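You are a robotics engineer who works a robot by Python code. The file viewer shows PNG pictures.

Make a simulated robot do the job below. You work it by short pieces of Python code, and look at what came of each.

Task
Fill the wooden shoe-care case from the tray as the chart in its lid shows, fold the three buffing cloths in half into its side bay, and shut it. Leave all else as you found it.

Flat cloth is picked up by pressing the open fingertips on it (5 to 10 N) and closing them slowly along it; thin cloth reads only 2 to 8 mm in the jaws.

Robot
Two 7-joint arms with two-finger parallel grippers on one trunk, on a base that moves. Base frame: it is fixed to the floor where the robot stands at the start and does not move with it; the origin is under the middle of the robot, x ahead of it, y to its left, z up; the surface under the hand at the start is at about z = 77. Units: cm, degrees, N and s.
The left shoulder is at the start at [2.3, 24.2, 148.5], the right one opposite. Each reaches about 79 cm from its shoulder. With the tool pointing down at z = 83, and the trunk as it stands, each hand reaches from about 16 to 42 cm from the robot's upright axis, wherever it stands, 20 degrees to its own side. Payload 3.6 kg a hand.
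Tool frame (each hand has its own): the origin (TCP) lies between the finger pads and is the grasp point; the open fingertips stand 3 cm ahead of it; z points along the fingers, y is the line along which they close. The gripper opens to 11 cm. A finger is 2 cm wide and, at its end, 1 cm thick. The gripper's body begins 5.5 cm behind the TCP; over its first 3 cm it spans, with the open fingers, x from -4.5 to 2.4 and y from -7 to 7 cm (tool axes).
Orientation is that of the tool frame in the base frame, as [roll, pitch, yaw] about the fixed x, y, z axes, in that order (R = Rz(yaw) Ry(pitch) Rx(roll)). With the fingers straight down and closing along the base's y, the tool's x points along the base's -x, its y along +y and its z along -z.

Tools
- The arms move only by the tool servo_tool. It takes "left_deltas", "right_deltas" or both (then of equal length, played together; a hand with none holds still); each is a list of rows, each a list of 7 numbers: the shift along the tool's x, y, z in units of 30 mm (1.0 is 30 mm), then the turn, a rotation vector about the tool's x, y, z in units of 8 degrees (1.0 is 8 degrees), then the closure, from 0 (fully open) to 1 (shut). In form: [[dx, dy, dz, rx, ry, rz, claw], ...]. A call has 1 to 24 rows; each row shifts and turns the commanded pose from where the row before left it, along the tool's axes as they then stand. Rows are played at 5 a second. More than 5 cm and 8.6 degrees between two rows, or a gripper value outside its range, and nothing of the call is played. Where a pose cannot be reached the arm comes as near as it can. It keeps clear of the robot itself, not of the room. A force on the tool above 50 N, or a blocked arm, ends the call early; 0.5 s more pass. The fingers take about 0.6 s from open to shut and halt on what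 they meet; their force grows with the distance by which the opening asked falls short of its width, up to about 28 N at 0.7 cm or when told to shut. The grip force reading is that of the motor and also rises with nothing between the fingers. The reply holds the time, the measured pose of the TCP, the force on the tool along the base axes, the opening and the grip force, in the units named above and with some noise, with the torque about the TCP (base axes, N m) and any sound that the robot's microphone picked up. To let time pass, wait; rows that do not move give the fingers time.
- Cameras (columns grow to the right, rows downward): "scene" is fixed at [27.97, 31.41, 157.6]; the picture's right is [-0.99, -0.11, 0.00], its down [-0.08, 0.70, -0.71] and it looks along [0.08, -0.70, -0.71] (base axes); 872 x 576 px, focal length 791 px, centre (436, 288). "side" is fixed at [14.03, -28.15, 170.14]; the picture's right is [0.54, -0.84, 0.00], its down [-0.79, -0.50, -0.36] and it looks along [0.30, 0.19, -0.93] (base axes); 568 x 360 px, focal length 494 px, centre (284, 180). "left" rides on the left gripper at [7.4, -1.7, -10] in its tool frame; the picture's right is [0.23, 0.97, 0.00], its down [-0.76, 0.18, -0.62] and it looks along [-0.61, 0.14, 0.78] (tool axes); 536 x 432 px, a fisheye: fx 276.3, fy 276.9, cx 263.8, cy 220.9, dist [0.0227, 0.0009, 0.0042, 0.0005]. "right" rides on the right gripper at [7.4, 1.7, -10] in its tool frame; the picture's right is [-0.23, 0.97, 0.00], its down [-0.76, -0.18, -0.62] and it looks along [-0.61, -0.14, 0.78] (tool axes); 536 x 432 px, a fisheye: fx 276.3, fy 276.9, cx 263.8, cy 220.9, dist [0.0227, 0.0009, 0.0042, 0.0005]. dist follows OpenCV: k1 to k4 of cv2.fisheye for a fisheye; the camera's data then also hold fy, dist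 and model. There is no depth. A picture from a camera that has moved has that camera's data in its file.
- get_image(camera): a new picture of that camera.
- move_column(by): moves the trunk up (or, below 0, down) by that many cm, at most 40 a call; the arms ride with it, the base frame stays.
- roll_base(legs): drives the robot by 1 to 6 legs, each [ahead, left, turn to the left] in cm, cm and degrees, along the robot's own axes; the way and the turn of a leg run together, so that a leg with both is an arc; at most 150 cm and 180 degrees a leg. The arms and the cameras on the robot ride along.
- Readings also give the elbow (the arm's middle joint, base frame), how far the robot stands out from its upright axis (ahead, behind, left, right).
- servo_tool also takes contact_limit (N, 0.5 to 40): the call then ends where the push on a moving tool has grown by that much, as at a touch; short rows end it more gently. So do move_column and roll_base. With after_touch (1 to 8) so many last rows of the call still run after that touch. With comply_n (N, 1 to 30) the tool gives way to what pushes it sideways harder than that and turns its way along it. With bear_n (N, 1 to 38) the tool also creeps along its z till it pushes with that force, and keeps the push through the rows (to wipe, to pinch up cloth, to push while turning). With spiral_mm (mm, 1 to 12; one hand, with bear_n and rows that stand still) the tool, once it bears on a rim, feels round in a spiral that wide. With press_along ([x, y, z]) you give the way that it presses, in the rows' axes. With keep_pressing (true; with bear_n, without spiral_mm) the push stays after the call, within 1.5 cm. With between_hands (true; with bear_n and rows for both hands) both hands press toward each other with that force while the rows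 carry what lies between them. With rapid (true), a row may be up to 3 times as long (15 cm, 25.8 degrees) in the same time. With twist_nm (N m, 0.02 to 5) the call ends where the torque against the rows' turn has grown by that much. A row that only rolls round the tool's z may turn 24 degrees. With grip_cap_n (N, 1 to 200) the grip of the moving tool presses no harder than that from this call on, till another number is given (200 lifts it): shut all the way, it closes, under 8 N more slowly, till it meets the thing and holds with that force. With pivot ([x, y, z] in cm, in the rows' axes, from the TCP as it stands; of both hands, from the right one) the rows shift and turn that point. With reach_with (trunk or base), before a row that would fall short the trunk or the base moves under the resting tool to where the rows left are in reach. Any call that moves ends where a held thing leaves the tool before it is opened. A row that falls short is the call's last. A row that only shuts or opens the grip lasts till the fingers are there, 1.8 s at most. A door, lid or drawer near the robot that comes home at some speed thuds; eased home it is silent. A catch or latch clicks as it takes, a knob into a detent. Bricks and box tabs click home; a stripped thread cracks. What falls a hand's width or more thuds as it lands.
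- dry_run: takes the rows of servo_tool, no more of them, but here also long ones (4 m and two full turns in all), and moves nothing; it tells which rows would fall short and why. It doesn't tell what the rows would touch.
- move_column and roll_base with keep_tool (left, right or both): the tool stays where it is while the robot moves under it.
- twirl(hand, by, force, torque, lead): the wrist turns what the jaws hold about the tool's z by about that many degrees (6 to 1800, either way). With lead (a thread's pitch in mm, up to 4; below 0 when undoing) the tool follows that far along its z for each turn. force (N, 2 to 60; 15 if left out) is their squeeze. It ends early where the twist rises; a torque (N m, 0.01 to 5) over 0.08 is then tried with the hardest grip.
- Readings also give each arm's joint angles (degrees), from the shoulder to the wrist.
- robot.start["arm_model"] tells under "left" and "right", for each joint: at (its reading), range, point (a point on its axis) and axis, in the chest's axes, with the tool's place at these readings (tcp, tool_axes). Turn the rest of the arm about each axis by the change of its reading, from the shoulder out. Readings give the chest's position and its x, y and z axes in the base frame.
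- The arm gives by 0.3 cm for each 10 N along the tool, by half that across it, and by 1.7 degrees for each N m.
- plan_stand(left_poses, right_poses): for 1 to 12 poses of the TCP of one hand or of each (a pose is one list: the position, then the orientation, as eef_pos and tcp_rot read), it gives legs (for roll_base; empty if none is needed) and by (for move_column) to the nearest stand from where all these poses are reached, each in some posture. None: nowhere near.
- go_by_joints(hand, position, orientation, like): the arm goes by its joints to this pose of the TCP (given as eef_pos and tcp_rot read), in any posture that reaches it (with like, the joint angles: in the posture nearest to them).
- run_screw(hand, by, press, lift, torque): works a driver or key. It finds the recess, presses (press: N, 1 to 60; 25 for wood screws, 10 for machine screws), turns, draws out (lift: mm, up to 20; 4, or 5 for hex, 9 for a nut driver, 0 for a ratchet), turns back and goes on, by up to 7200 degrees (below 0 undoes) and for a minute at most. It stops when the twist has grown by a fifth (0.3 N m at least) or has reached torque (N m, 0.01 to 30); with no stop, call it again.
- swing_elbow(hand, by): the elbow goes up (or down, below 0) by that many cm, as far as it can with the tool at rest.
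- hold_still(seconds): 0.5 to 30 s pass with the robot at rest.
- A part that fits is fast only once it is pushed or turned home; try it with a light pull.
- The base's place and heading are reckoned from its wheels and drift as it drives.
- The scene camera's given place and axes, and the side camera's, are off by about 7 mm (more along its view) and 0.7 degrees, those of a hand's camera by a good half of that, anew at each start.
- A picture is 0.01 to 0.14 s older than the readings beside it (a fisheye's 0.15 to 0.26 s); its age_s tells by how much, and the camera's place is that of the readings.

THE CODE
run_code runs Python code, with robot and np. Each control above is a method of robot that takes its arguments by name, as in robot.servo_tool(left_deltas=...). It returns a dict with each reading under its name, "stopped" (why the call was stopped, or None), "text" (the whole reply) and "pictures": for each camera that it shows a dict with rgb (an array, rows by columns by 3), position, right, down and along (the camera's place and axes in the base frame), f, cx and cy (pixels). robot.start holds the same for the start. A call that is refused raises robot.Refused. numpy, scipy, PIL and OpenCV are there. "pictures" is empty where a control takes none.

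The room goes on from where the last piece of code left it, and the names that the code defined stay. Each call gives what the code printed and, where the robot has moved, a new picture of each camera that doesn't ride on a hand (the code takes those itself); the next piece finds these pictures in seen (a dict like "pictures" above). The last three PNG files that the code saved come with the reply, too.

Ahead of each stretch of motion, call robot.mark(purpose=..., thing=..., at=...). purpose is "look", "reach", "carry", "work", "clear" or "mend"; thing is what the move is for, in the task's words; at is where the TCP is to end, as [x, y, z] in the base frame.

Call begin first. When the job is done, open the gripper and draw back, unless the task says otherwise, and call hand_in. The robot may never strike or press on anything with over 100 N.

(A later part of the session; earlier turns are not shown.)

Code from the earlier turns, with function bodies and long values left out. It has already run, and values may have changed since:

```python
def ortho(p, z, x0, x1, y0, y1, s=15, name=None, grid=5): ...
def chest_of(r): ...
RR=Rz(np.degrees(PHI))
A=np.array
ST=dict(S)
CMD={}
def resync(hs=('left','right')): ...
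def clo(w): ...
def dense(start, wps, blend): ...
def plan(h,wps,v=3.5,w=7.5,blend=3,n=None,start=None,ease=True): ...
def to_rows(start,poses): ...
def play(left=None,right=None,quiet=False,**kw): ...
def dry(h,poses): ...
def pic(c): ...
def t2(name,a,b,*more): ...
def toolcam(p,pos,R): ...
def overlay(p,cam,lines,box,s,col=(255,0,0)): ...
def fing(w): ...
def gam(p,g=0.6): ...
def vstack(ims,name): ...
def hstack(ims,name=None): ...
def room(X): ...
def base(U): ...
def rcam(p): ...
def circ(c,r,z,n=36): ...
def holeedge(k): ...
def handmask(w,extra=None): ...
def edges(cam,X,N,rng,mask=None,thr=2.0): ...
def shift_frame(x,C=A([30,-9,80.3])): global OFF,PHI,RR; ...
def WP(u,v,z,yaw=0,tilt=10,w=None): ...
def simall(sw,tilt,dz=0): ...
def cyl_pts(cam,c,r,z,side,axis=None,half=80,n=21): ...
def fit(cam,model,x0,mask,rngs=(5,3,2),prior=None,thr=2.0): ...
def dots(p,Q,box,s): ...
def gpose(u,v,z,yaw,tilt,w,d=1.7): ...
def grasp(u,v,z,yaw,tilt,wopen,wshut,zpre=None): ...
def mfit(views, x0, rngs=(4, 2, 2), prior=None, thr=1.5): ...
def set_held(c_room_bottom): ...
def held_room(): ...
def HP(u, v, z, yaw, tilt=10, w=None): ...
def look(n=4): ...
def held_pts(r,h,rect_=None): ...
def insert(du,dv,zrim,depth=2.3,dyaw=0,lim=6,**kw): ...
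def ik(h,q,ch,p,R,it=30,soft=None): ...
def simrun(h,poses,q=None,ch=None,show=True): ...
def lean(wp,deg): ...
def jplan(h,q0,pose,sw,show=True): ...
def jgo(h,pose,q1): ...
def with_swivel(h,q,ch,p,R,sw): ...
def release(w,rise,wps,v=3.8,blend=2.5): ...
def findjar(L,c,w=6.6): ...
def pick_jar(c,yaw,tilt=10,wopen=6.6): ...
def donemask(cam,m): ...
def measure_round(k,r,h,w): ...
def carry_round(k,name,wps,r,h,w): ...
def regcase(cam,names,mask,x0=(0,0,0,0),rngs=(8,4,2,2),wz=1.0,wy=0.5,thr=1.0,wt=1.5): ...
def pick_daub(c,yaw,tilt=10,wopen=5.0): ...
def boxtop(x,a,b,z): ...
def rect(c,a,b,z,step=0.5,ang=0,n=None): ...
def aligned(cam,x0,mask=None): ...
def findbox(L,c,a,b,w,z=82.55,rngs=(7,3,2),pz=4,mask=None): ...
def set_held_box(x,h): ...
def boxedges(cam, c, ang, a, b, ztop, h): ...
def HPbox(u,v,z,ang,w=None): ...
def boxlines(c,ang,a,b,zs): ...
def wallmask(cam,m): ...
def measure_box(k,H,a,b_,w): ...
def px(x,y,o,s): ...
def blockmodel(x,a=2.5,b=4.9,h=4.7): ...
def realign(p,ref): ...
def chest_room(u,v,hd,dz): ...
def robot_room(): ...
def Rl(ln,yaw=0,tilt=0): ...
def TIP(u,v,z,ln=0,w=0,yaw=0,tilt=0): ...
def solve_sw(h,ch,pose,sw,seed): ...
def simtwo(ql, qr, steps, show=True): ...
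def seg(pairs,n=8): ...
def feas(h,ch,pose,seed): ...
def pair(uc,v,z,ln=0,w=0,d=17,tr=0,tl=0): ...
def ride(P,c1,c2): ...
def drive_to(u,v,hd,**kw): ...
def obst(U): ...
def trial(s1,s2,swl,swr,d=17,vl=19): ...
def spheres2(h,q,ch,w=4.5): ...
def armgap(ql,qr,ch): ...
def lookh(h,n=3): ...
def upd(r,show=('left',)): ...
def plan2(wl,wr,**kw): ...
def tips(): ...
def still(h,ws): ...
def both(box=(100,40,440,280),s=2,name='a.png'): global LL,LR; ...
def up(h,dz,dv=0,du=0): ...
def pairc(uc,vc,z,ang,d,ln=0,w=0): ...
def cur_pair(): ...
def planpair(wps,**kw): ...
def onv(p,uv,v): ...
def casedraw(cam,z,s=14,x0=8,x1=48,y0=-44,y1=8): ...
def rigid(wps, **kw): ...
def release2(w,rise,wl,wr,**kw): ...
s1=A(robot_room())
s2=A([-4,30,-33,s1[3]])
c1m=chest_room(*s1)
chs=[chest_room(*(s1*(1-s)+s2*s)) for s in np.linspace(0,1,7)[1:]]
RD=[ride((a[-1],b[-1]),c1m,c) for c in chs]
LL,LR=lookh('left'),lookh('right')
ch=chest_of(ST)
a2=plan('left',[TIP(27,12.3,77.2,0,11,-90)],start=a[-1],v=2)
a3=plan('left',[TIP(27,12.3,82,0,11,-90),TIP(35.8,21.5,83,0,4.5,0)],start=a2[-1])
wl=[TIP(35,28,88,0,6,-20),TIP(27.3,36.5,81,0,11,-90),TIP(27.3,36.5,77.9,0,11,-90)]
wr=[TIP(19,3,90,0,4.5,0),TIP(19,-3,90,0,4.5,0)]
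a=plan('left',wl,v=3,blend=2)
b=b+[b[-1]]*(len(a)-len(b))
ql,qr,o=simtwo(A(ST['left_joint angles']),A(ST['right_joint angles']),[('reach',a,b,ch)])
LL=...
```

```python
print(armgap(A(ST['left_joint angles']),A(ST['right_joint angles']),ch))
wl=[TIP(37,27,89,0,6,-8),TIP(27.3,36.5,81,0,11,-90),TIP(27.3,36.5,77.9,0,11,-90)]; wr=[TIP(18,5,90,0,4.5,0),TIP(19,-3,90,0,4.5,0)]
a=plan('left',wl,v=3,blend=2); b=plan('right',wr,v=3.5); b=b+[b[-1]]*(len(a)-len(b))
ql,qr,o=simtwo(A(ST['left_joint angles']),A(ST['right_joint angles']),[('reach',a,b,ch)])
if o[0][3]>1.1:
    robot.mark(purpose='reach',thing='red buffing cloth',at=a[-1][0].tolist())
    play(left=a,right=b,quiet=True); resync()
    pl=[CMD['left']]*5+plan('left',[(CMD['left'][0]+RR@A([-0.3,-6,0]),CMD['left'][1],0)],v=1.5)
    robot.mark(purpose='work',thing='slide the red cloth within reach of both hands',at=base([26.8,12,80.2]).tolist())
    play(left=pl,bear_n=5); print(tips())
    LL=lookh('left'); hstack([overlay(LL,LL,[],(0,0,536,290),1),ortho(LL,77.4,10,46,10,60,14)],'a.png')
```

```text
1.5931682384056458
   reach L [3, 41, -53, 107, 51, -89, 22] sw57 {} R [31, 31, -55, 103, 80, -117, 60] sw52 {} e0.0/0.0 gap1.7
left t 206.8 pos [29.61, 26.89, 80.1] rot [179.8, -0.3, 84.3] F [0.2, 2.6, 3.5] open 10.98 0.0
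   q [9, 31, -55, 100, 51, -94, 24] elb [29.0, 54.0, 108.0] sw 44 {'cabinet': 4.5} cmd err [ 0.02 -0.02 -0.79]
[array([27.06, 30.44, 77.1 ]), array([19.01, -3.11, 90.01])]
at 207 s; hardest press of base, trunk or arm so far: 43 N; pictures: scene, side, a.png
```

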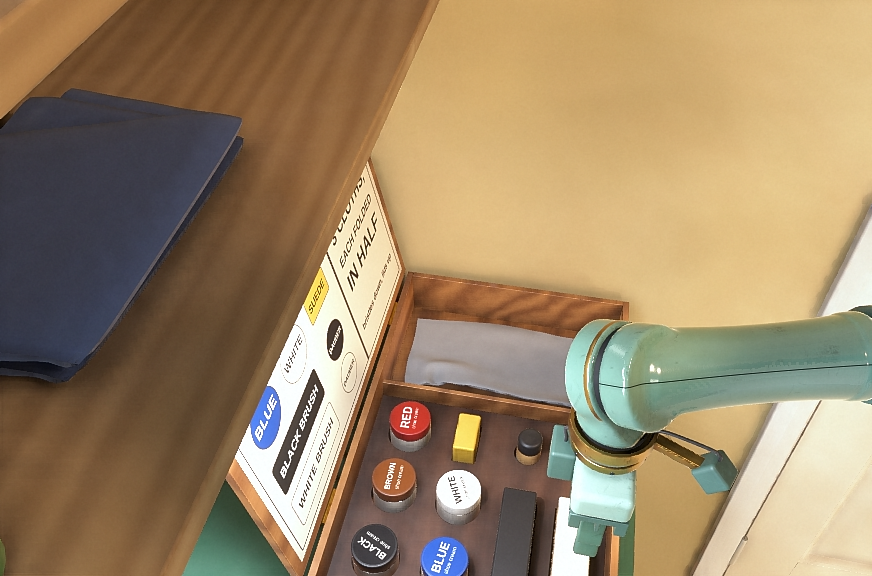

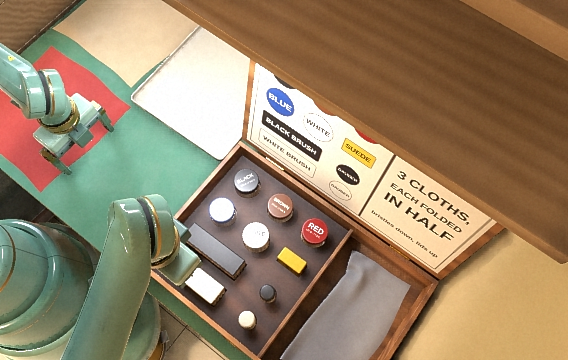

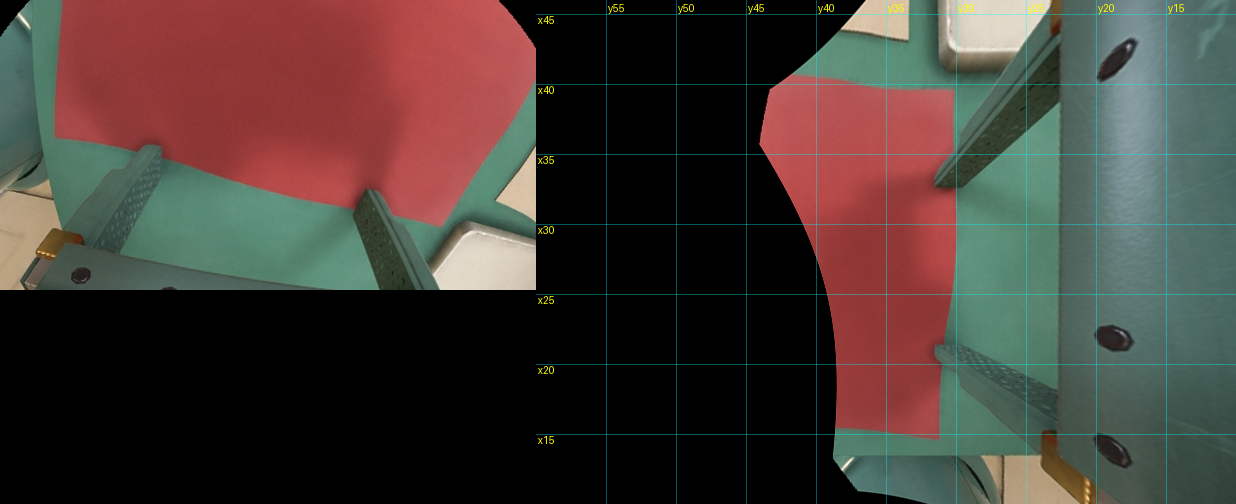

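```python
PW=[4.5]*5+[4.0,3.5,3.0,2.5,2.0,1.6,1.25,0,0,0]
def pinch(hs):
    r=play(**{h:still(h,PW) for h in hs},bear_n=7); return r
pl=plan('left',[TIP(27.1,30.8,78.8,0,10,-90),TIP(27.2,33.0,78.8,0,4.5,-90),TIP(27.2,33.2,77.6,0,4.5,-90)],v=1.5,blend=0.7)
robot.mark(purpose='mend',thing='pinch the red cloth, which slid under the fingertips',at=pl[-1][0].tolist())
play(left=pl,quiet=True); resync()
pinch(['left'])
LL=lookh('left'); overlay(LL,LL,[],(0,0,536,290),2).save('a.png')
```

```text
left_mean force : [0.05, 0.76, 6.82]
   right_mean force : [0.08, 0.38, 0.18]
left t 217.5 pos [30.02, 29.64, 80.1] rot [-179.9, 0.3, 84.2] F [-0.5, 1.3, 7.3] open 0.33 3.0
   q [6, 36, -54, 103, 51, -90, 22] elb [30.0, 57.0, 109.0] sw 50 {'cabinet': 5.3} cmd err [ 0.01 -0.07 -0.44]
at 218 s; hardest press of base, trunk or arm so far: 43 N; pictures: scene, side, a.png
```

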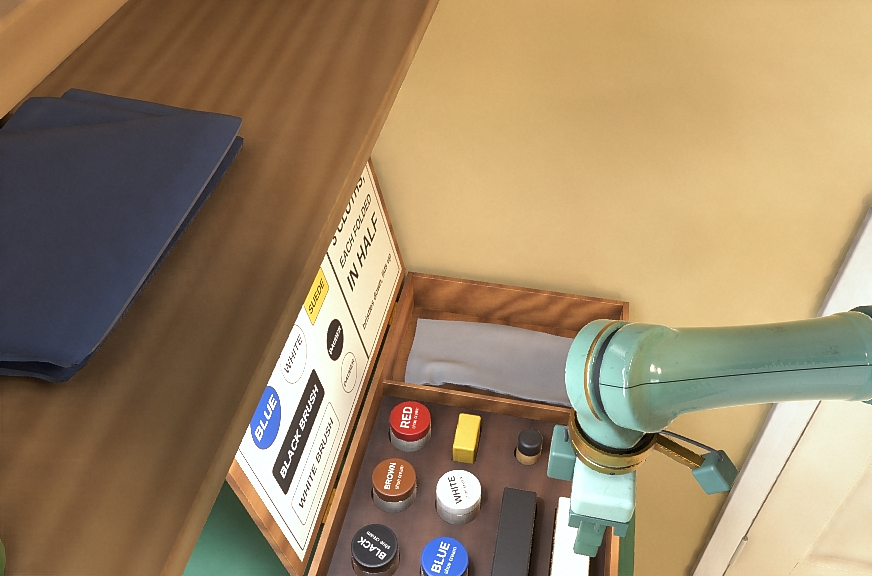

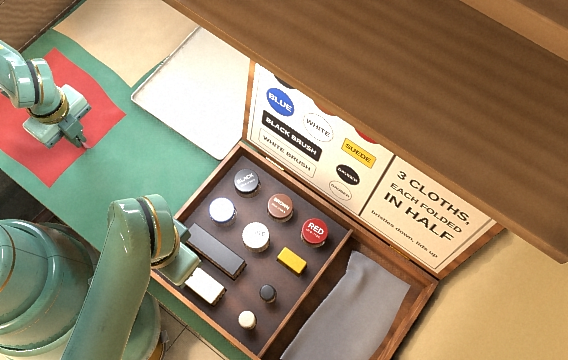

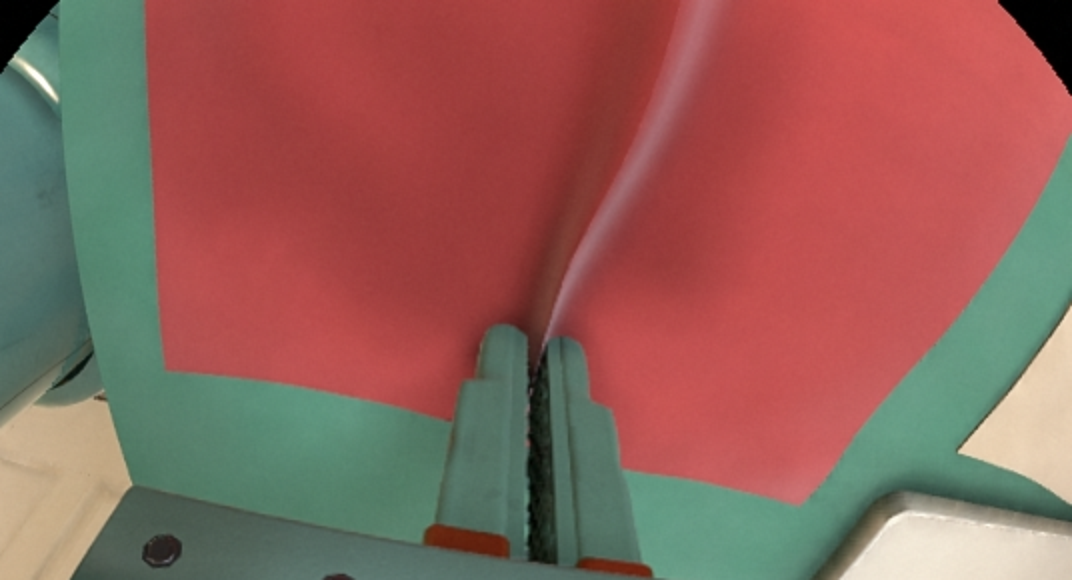

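```python
pl=plan('left',[TIP(27.15,32.8,78.1,0,0,-90),TIP(26.9,12.8,78.0,0,0,-90),TIP(26.9,12.5,77.6,0,0,-90)],v=2.0,blend=0.5)
q,wst,e=simrun('left',pl); print(armgap(q,A(ST['right_joint angles']),chest_of(ST)))
robot.mark(purpose='carry',thing='red buffing cloth, to where both hands reach it',at=pl[-1][0].tolist())
play(left=pl)
LL=lookh('left'); overlay(LL,LL,[],(0,0,536,290),1).save('a.png')
```

```text
sim left 13 rows q [26, 2, -58, 68, 50, -96, 24] elb [27.0, 37.0, 107.0] sw 29 e0.0 {'case': 3.0, 'cabinet': 4.5, 'chest': 3.7}
3.7433860757357422
left t 220.5 pos [27.75, 9.1, 80.45] rot [179.9, -0.1, 84.2] F [0.1, 0.1, 0.0] open 0.22 27.7
   q [26, 2, -58, 68, 50, -96, 23] elb [27.0, 37.0, 107.0] sw 28 {'case': 3.0} cmd err [ 0.08  0.03 -0.15]
at 220 s; hardest press of base, trunk or arm so far: 43 N; pictures: scene, side, a.png
```

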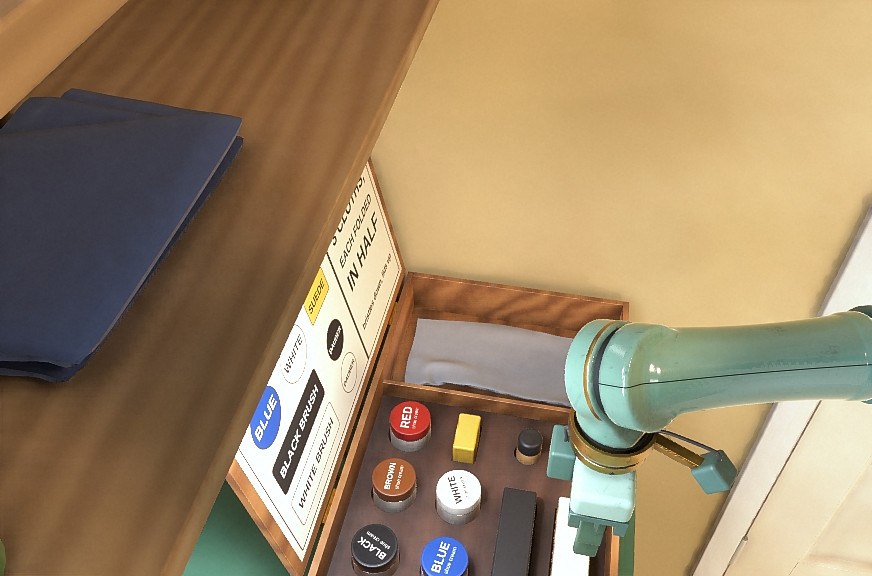

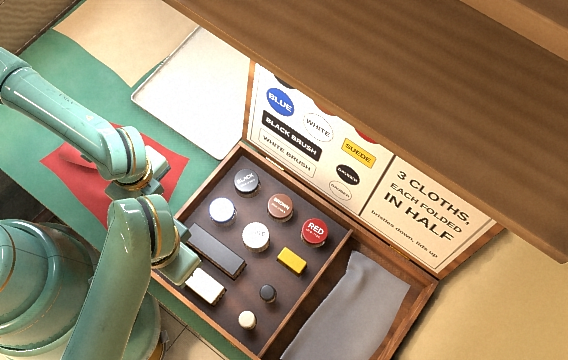

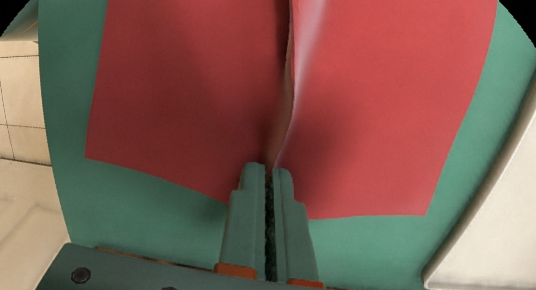

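```python
resync()
robot.mark(purpose='clear',thing='red buffing cloth, smoothing the ridge',at=CMD['left'][0].tolist())
play(left=still('left',[0,0,0,1.5,2.5,3.5,4.5,5.5,6.5,7.5,8]),bear_n=4,quiet=True)
wl=[up('left',3),TIP(33,20,84,0,5,-35),TIP(35.3,22,82.5,0,4.5,0)]
a=plan('left',wl,v=3,blend=2)
b=plan('right',[TIP(18.6,10,88.5,0,4.5),TIP(18.6,22.3,82.5,0,4.5)],v=3,blend=3); n=len(a)+3; b=[CMD['right']]*(n-len(b))+b; a=a+[a[-1]]*(n-len(a))
ql,qr,o=simtwo(A(ST['left_joint angles']),A(ST['right_joint angles']),[('reach',a,b,chest_of(ST))])
if o[0][3]>1.2:
    robot.mark(purpose='reach',thing='red buffing cloth',at=a[-1][0].tolist())
    play(left=a,right=b)
    LL,LR=lookh('left'),lookh('right')
    hstack([ortho(LL,77.3,10,44,4,40,18),ortho(LR,77.1,10,44,4,40,18)],'a.png')
```

```text
left_mean force : [-0.07, 0.23, 2.28]
   right_mean force : [0.17, 0.48, 0.24]
   reach L [11, 6, -25, 89, 48, -117, 97] sw12 {'case': 3.7, 'chest': 3.9} R [23, 2, -76, 89, 57, -112, 80] sw28 {'chest': 0.6} e0.0/0.0 gap1.0
at 223 s; hardest press of base, trunk or arm so far: 43 N; pictures: scene, side
```

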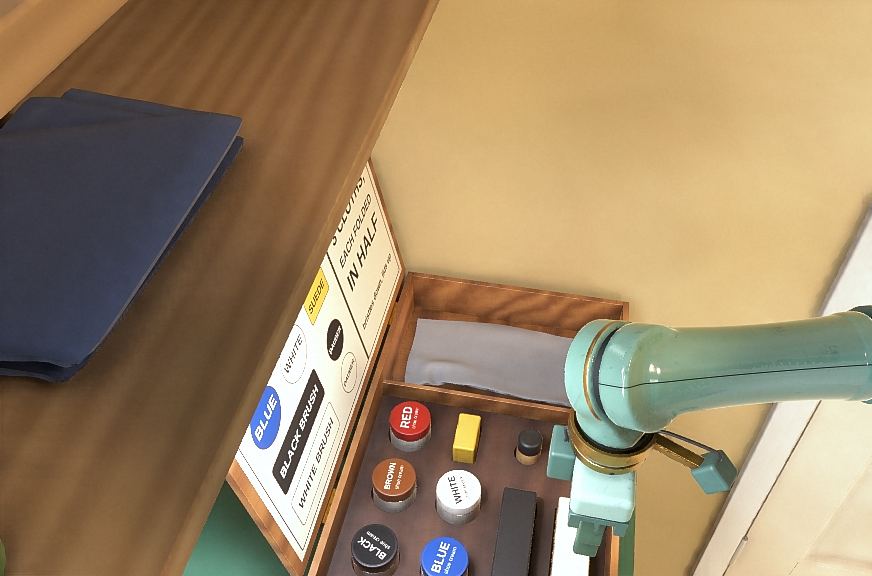

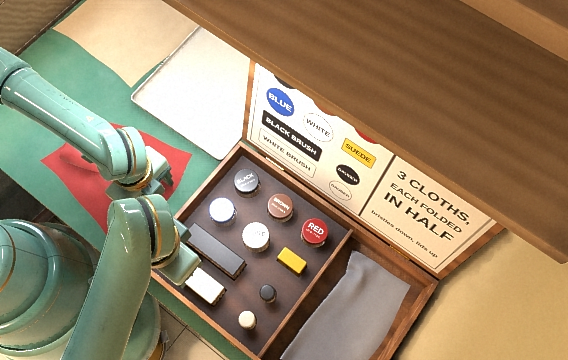

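```python
wl=[up('left',3),TIP(33.5,20,84,0,5,-35),TIP(35.7,22,82.5,0,4.5,0)]
a=plan('left',wl,v=3,blend=2)
b=plan('right',[TIP(17.3,10,88.5,0,4.5),TIP(18.3,22.3,82.5,0,4.5)],v=3,blend=3); n=len(a)+3; b=[CMD['right']]*(n-len(b))+b; a=a+[a[-1]]*(n-len(a))
ql,qr,o=simtwo(A(ST['left_joint angles']),A(ST['right_joint angles']),[('reach',a,b,chest_of(ST))])
if o[0][3]>1.2:
    robot.mark(purpose='reach',thing='red buffing cloth',at=a[-1][0].tolist())
    play(left=a,right=b)
    LL,LR=lookh('left'),lookh('right')
    hstack([ortho(LL,77.3,10,44,4,40,18),ortho(LR,77.1,10,44,4,40,18)],'a.png')
```

```text
reach L [12, 6, -25, 89, 48, -116, 97] sw12 {'case': 3.7, 'chest': 3.9} R [22, 3, -76, 90, 57, -113, 80] sw27 {'chest': 0.3} e0.0/0.0 gap2.4
left t 227.0 pos [37.35, 17.7, 85.36] rot [179.9, -0.4, 174.1] F [-0.1, -0.4, -0.2] open 4.62 0.0
   q [12, 6, -25, 88, 48, -117, 96] elb [24.0, 43.0, 105.0] sw 12 {} cmd err [-0.02  0.05 -0.14]
right t 227.0 pos [20.16, 19.75, 85.55] rot [180.0, 0.1, 174.3] F [-0.2, 0.4, 0.7] open 4.33 0.1
   q [23, 2, -76, 90, 57, -113, 80] elb [-3.0, 3.0, 106.0] sw 28 {} cmd err [0.07 0.07 0.05]
at 227 s; hardest press of base, trunk or arm so far: 43 N; pictures: scene, side, a.png
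```

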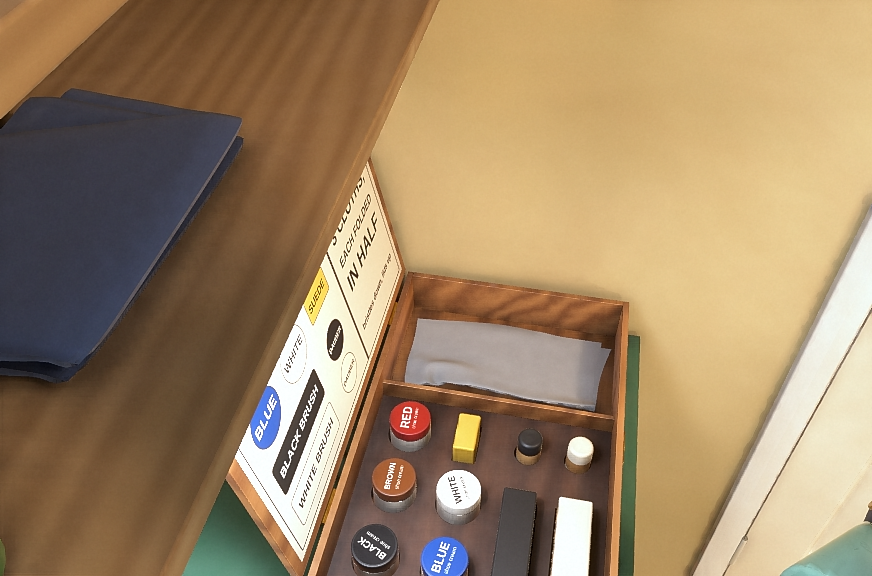

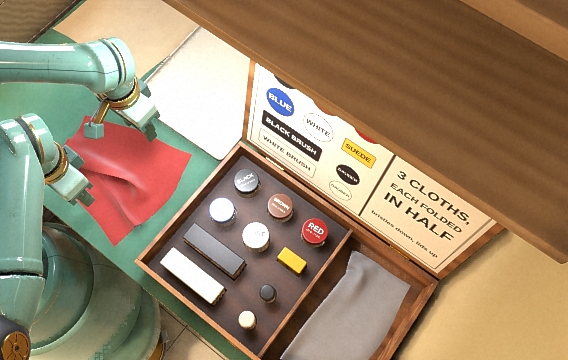

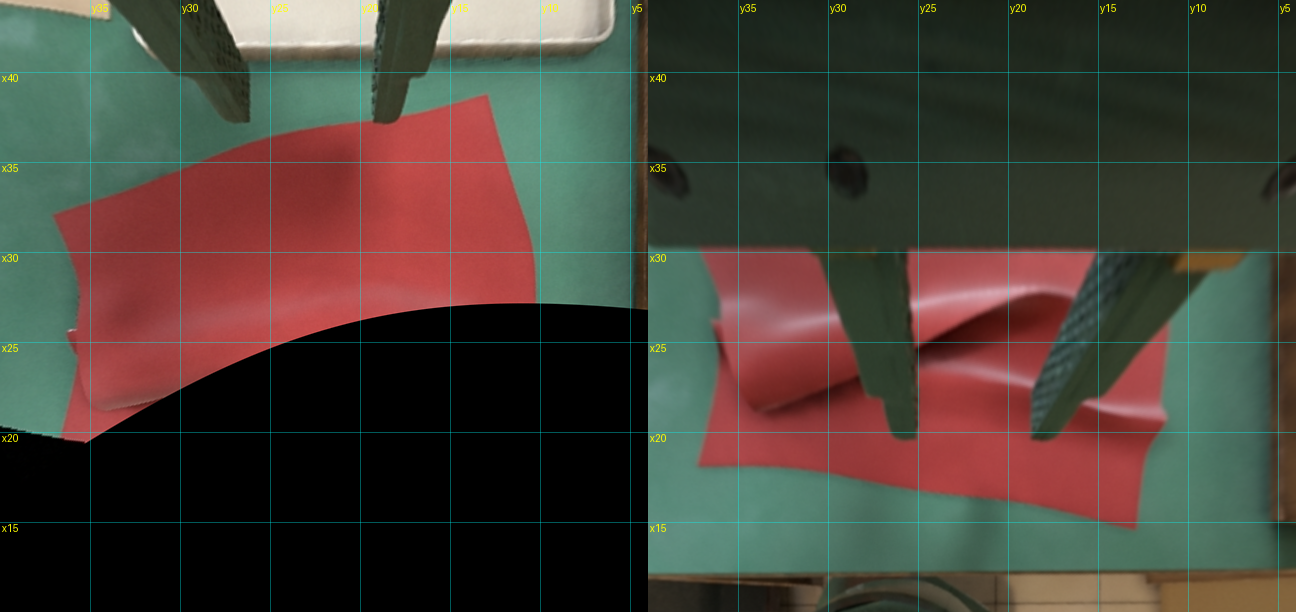

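```python
resync()
a=plan('left',[TIP(33.0,24.3,79.5,0,4.5,15),TIP(33.0,24.3,77.7,0,4.5,15)],v=1.6,blend=0.8); b=plan('right',[TIP(17.0,24.0,82,0,4.5,-6)],n=len(a)-2)
b=b+[b[-1]]*2
ql,qr,o=simtwo(A(ST['left_joint angles']),A(ST['right_joint angles']),[('reach',a,b,chest_of(ST))])
if o[0][3]>0.9:
    robot.mark(purpose='mend',thing='pleat in the red cloth',at=a[-1][0].tolist())
    play(left=a,right=b,quiet=True); resync()
    pinch(['left'])
    pl=plan('left',[TIP(33.3,24.3,78.6,0,0,14),TIP(36.8,23.8,78.6,0,0,-2)],v=1.0,w=3.5,blend=0.4)
    play(left=pl)
    LL,LR=lookh('left'),lookh('right')
    hstack([ortho(LL,77.3,10,44,4,40,18),ortho(LR,77.1,10,44,4,40,18)],'a.png')
```

```text
reach L [6, 6, -25, 86, 40, -105, 105] sw10 {'chest': 3.3} R [20, 1, -77, 90, 54, -113, 87] sw24 {'chest': -1.3} e0.0/0.0 gap2.0
   left_mean force : [-0.61, 0.05, 6.44]
   right_mean force : [0.33, 0.08, 0.01]
left t 236.5 pos [34.93, 20.12, 80.07] rot [179.8, 0.3, -170.6] F [-1.2, -0.5, 6.1] open 0.37 3.2
   q [6, 6, -25, 84, 39, -103, 105] elb [22.0, 45.0, 104.0] sw 10 {} cmd err [-0.01 -0.12 -0.62]
left t 238.4 pos [38.65, 19.41, 81.33] rot [-179.9, -0.1, 172.4] F [-0.1, -0.3, 0.0] open 0.22 28.2
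   q [12, 9, -27, 81, 46, -104, 88] elb [25.0, 45.0, 105.0] sw 18 {} cmd err [ 0.    0.08 -0.27]
at 239 s; hardest press of base, trunk or arm so far: 43 N; pictures: scene, side, a.png
```

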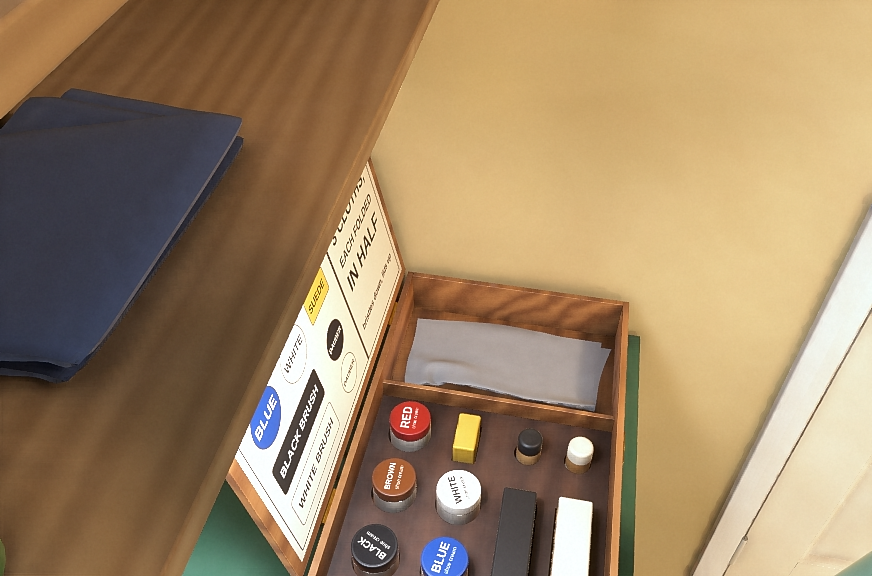

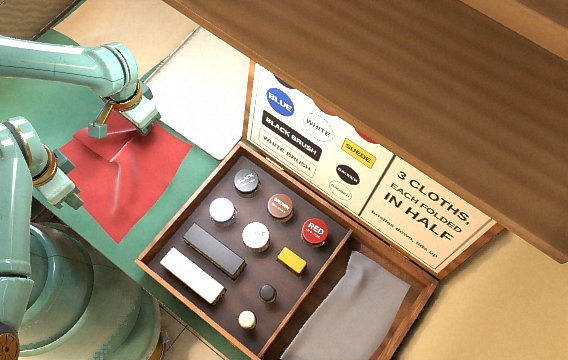

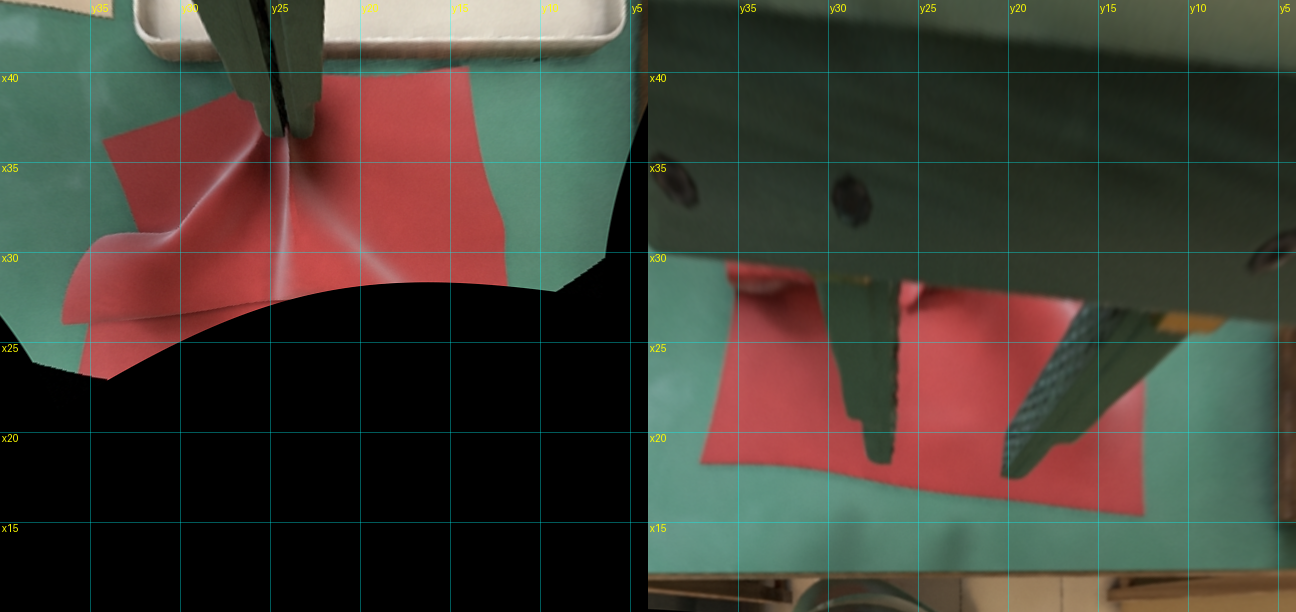

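```python
resync()
b=plan('right',[TIP(20.1,24.4,79.5,0,4.5,-7),TIP(20.1,24.4,77.7,0,4.5,-7)],v=1.6,blend=0.8)
ql,qr,o=simtwo(A(ST['left_joint angles']),A(ST['right_joint angles']),[('reach',[CMD['left']]*len(b),b,chest_of(ST))])
if o[0][3]>0.9:
    robot.mark(purpose='reach',thing='red buffing cloth',at=b[-1][0].tolist())
    play(right=b,quiet=True); resync()
    robot.mark(purpose='work',thing='pinch the red cloth on its midline',at=b[-1][0].tolist())
    pinch(['right'])
    P_=pairc(28.2,23.2,83,-2.5,17.7)
    a,b=plan2([P_[0]],[up('right',1),P_[1]],v=1.0,blend=0.5)
    robot.mark(purpose='work',thing='fold the red cloth in half by lifting its midline',at=a[-1][0].tolist())
    play(left=a,right=b); both((40,0,500,280),2)
```

```text
reach L [12, 9, -27, 81, 45, -104, 88] sw18 {} R [23, -4, -79, 73, 50, -98, 79] sw28 {'chest': -0.9} e0.0/0.0 gap2.0
   left_mean force : [-0.22, -0.34, 0.02]
   right_mean force : [-0.46, -0.34, 6.21]
right t 244.8 pos [22.17, 21.61, 80.18] rot [179.9, 0.0, 167.3] F [0.0, -0.7, 6.5] open 0.22 28.4
   q [22, -5, -78, 72, 48, -97, 78] elb [-1.0, 6.0, 106.0] sw 26 {} cmd err [ 0.02  0.   -0.53]
left t 246.7 pos [38.86, 18.28, 86.02] rot [179.9, -0.2, 171.5] F [0.3, -0.2, -0.1] open 0.22 28.0
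   q [13, 7, -24, 89, 50, -118, 93] elb [25.0, 44.0, 105.0] sw 14 {} cmd err [ 0.07 -0.04  0.02]
right t 246.7 pos [21.26, 20.83, 85.77] rot [-179.9, -0.4, 171.4] F [0.0, 0.3, 0.3] open 0.22 27.3
   q [22, -1, -74, 87, 56, -114, 82] elb [-3.0, 5.0, 106.0] sw 24 {} cmd err [-0.01 -0.03 -0.23]
at 247 s; hardest press of base, trunk or arm so far: 43 N; pictures: scene, side, a.png
```

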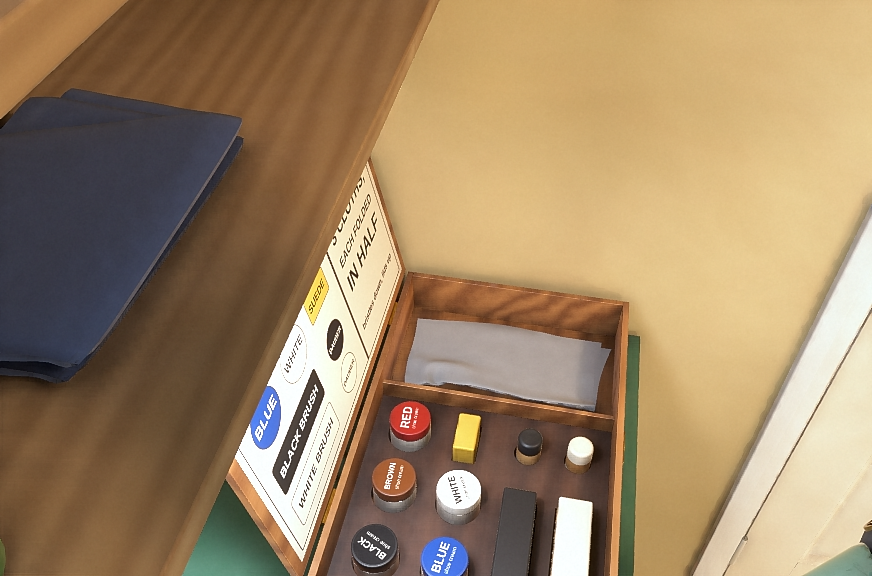

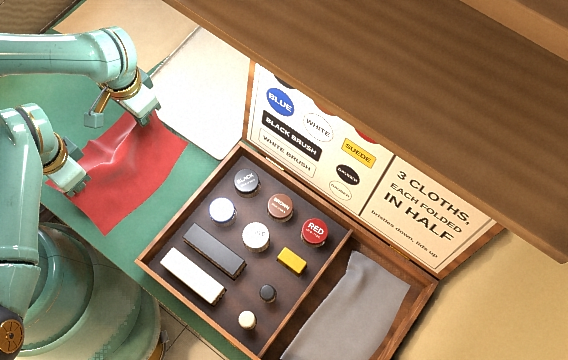

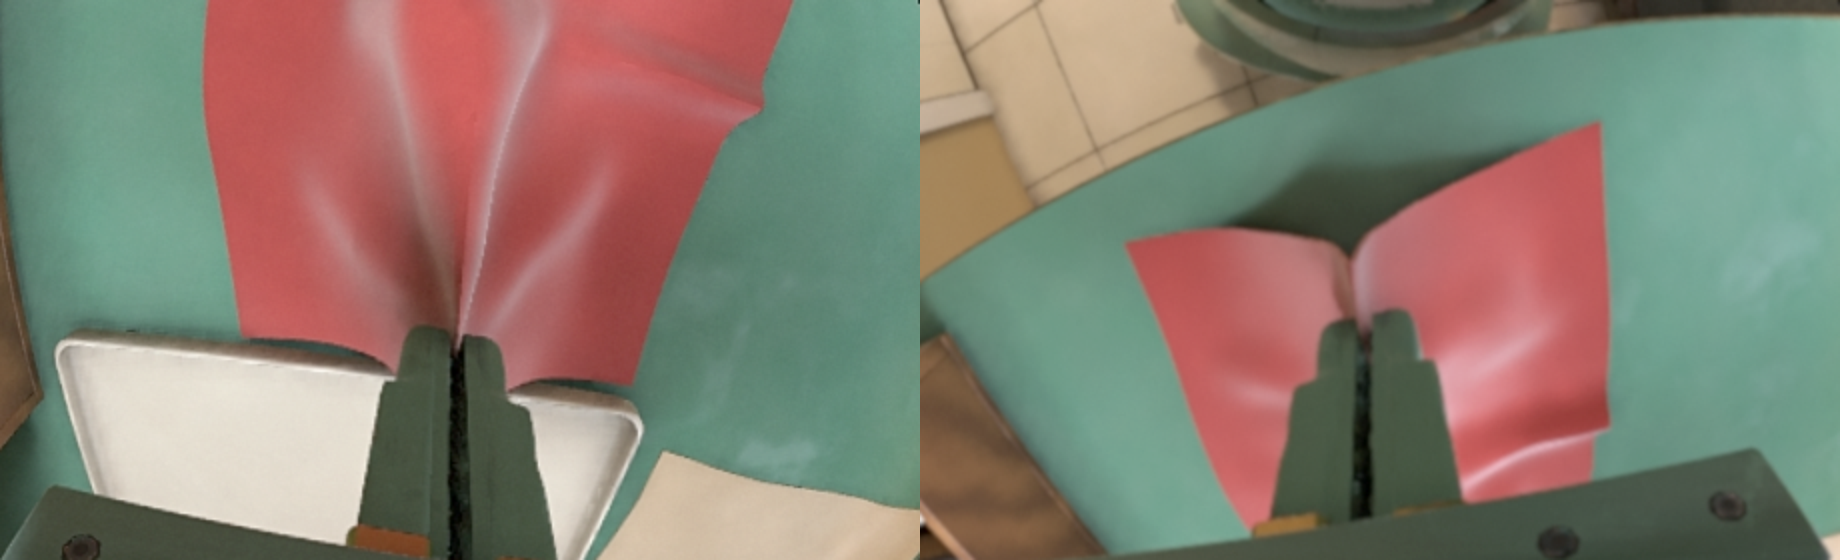

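```python
a,b=rigid([pairc(28.3,22,90,-2.5,18.4)],v=1.6)
play(left=a,right=b,quiet=True); print(ST['left_contact_force'],ST['right_contact_force'],cur_pair())
both((40,0,500,280),2)
```

```text
[0.2, -0.2, 0.2] [0.2, 0.4, 0.1] (array([28.34 , 21.995, 89.885]), np.float64(-2.5043209132048814), np.float64(18.537704820176636))
at 250 s; hardest press of base, trunk or arm so far: 43 N; pictures: scene, side, a.png
```

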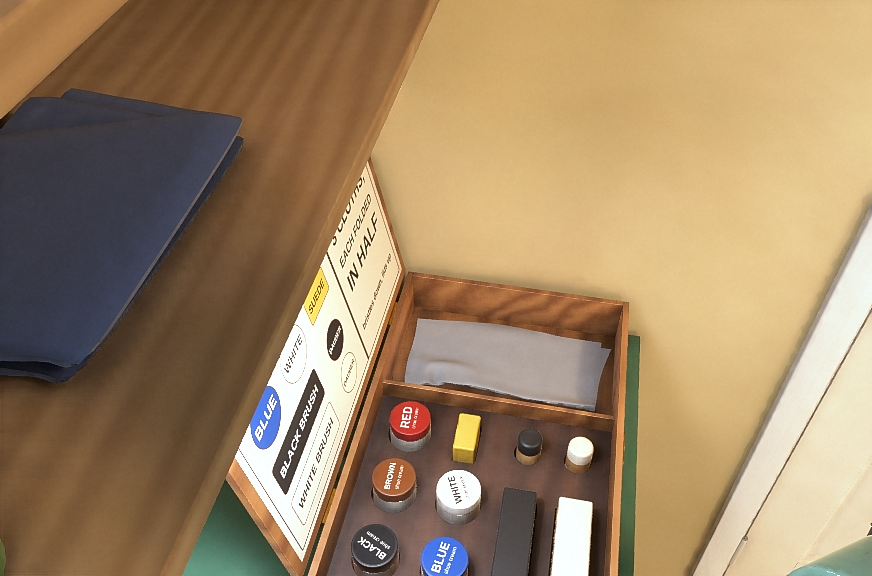

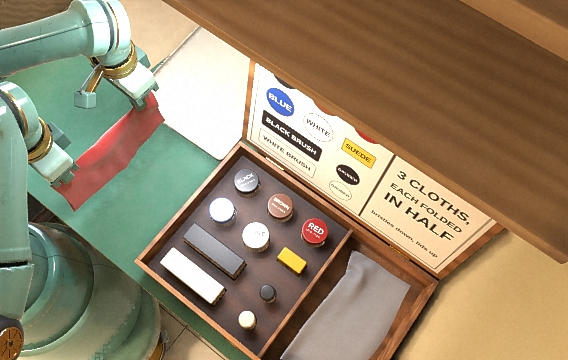

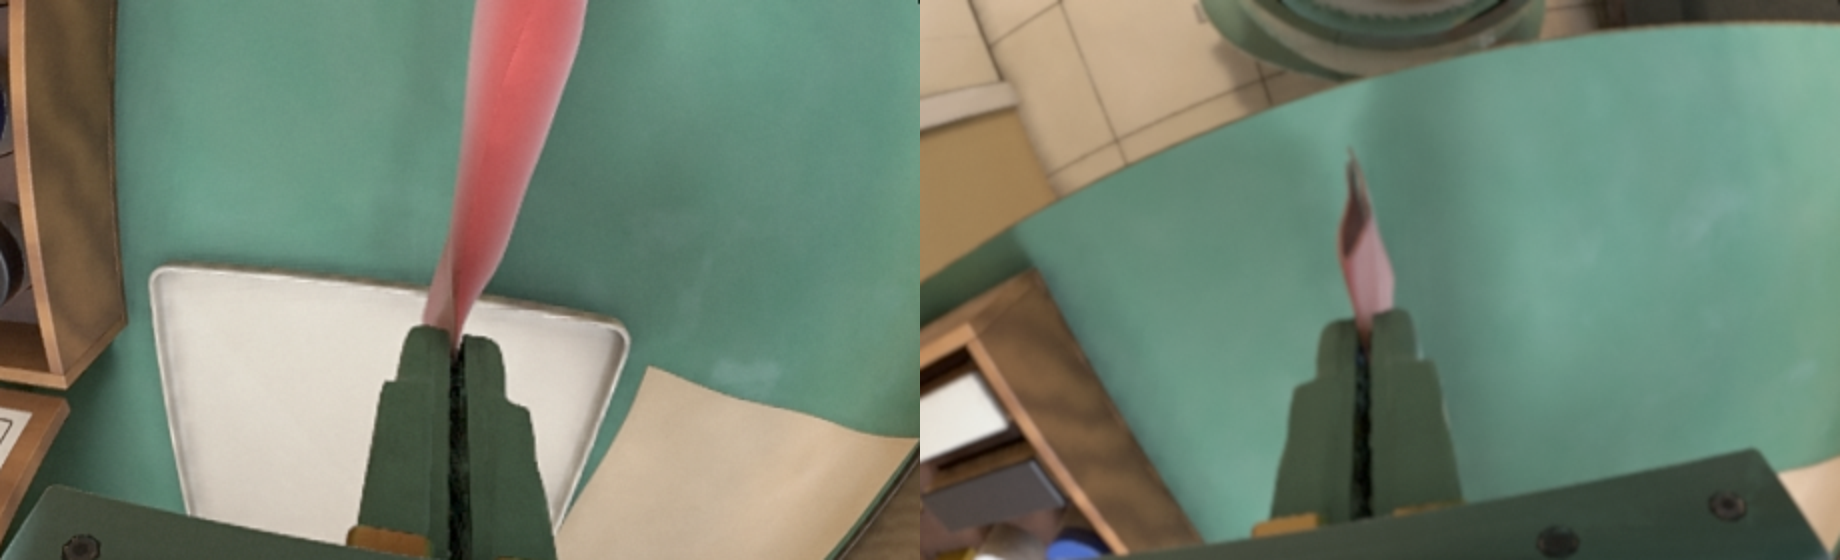

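```python
def simcarry(D,zf=79.0):
    ql,qr=A(ST['left_joint angles']),A(ST['right_joint angles'])
    a,b=rigid([pairc(28.3,17,95.5,-2.5,D)],v=2.2)
    ql,qr,o1=simtwo(ql,qr,[('lift',a,b,chest_of(ST))])
    s1=A(robot_room()); s2=A([-2.6,7.9,-54.5,s1[3]]); c1m=chest_room(*s1); chs=[chest_room(*(s1*(1-s)+s2*s)) for s in np.linspace(0,1,7)[1:]]; RD=[ride((a[-1],b[-1]),c1m,c) for c in chs]
    ql,qr,o2=simtwo(ql,qr,[('drive',[r[0] for r in RD],[r[1] for r in RD],chs),('over',*seg([RD[-1],pairc(29.15,-26,96,-2.5,D,15),pairc(29.15,-37.9,89.5,-1.5,D,25)],10),chs[-1]),('lay',*seg([pairc(29.15,-37.9,89.5,-1.5,D,25),pairc(29.15,-27.1,zf,-1.5,D,15)]),chs[-1])])
    return a,b,o1+o2
D=18.8
a,b,o=simcarry(D,79.6)
if min(x[0]['shelf'] for x in o)>1.8 and max(max(x[2]) for x in o)<0.2:
    robot.mark(purpose='carry',thing='folded red cloth',at=base([38.5,-37,93]).tolist())
    play(left=a,right=b)
    if abs(ST['left_contact_force'][0])<3:
        drive_to(-2.8,8,-54); print(cur_pair())
        LL,LR=lookh('left'),lookh('right'); hstack([casedraw(LL,85,12),casedraw(LR,85,12)],'a.png')
```

```text
lift L [22, -7, -17, 96, 69, -159, 119] sw-1 {'shelf': 3.0, 'chest': 1.6} R [33, 8, -71, 112, 94, -147, 111] sw36 {'chest': -1.1} e0.0/0.0 gap3.3
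   drive L [27, 4, -29, 96, 82, -155, 129] sw16 {'shelf': 3.0, 'chest': 2.0} R [40, 9, -76, 112, 93, -139, 111] sw43 {'chest': 0.9} e0.0/0.0 gap3.5
   over L [47, -1, -30, 46, 47, -73, 93] sw22 {'shelf': 3.0, 'lid': 2.7, 'wallR': 0.4} R [50, 10, -75, 75, 57, -107, 44] sw58 {'wallR': 0.9, 'chest': 3.4} e0.0/0.0 gap4.0
   lay L [34, 6, -33, 52, 46, -74, 94] sw26 {'lid': 1.0, 'wallR': 1.5, 'case': 1.0} R [41, 2, -80, 64, 52, -93, 43] sw52 {'wallR': 2.0, 'case': 1.0} e0.0/0.0 gap4.2
left t 251.2 pos [38.89, 12.0, 98.5] rot [179.9, -0.2, 171.4] F [-0.3, -0.2, -0.1] open 0.22 27.7
   q [22, -9, -16, 95, 67, -159, 116] elb [24.0, 34.0, 107.0] sw -3 {'shelf': 3.0} cmd err [ 0.08 -0.07  0.  ]
right t 251.2 pos [20.2, 14.74, 98.28] rot [-180.0, -0.3, 171.7] F [0.0, 0.1, 0.0] open 0.22 28.2
   q [33, 8, -71, 112, 93, -146, 110] elb [-1.0, -3.0, 109.0] sw 36 {} cmd err [-0.01 -0.02 -0.22]
base [ -3.2   7.8 -54.7 -13.3] t 254.4
(array([ 21.71 , -16.17 ,  95.385]), np.float64(-24.1226358664209), np.float64(18.889573843790124))
at 256 s; hardest press of base, trunk or arm so far: 43 N; pictures: scene, side, a.png
```

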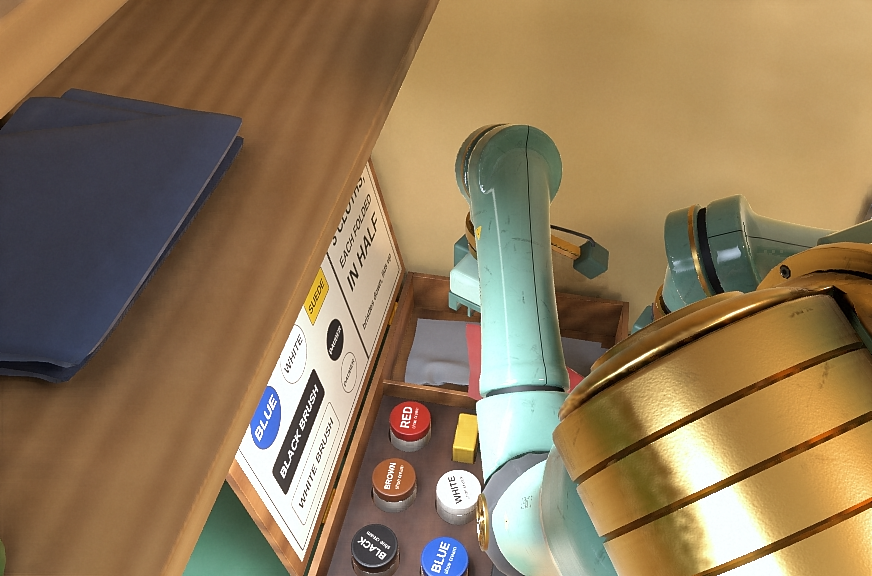

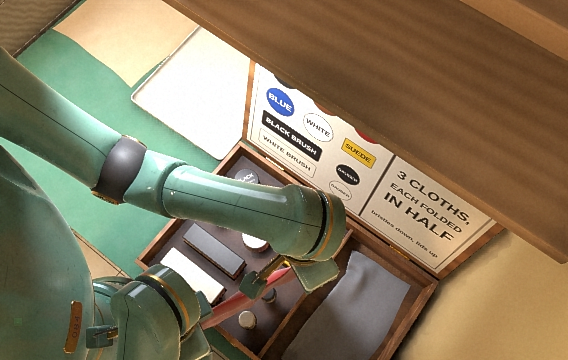

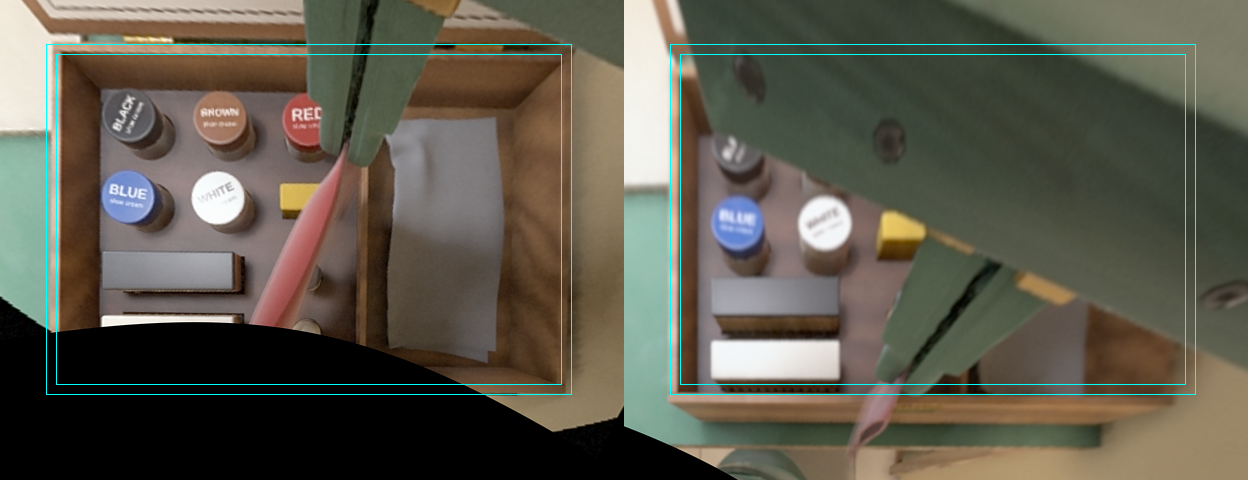

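```python
D=18.75
wps=[pairc(26,-19,96.2,-13,D,6),pairc(29.25,-26,96.0,-2.5,D,15),pairc(29.25,-32,94.0,-2.3,D,21)]
a,b=rigid(wps,v=2.2,w=5,blend=2.5)
ql,qr,o=simtwo(A(ST['left_joint angles']),A(ST['right_joint angles']),[('over',a,b,chest_of(ST))])
if o[0][0]['shelf']>2 and o[0][1]['wallR']>2:
    robot.mark(purpose='carry',thing='folded red cloth',at=a[-1][0].tolist())
    play(left=a,right=b); LL,LR=lookh('left'),lookh('right')
    hstack([casedraw(LL,85,12,8,48,-44,-14),casedraw(LR,85,12,8,48,-44,-14),overlay(gam(LL,0.6),LL,[],(150,60,400,300),2)],'a.png')
```

```text
over L [38, 3, -24, 70, 52, -98, 104] sw18 {'shelf': 2.6, 'lid': 3.6, 'chest': 3.7} R [48, 8, -71, 85, 69, -125, 57] sw52 {'chest': 1.8} e0.0/0.0 gap4.1
left t 258.3 pos [35.02, -35.69, 96.84] rot [-159.0, 0.3, 171.9] F [0.2, -0.1, 0.1] open 0.22 28.5
   q [37, 1, -20, 70, 50, -99, 102] elb [30.0, -1.0, 111.0] sw 14 {'shelf': 5.9, 'lid': 3.6, 'wallR': 5.4} cmd err [ 0.02 -0.01  0.04]
right t 258.3 pos [16.47, -33.08, 96.76] rot [-159.0, 0.0, 171.9] F [0.0, 0.9, 0.3] open 0.22 28.5
   q [48, 7, -70, 85, 68, -125, 56] elb [-12.0, -28.0, 114.0] sw 51 {'wallR': 5.5} cmd err [ 0.03 -0.01 -0.04]
at 259 s; hardest press of base, trunk or arm so far: 43 N; pictures: scene, side, a.png
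```

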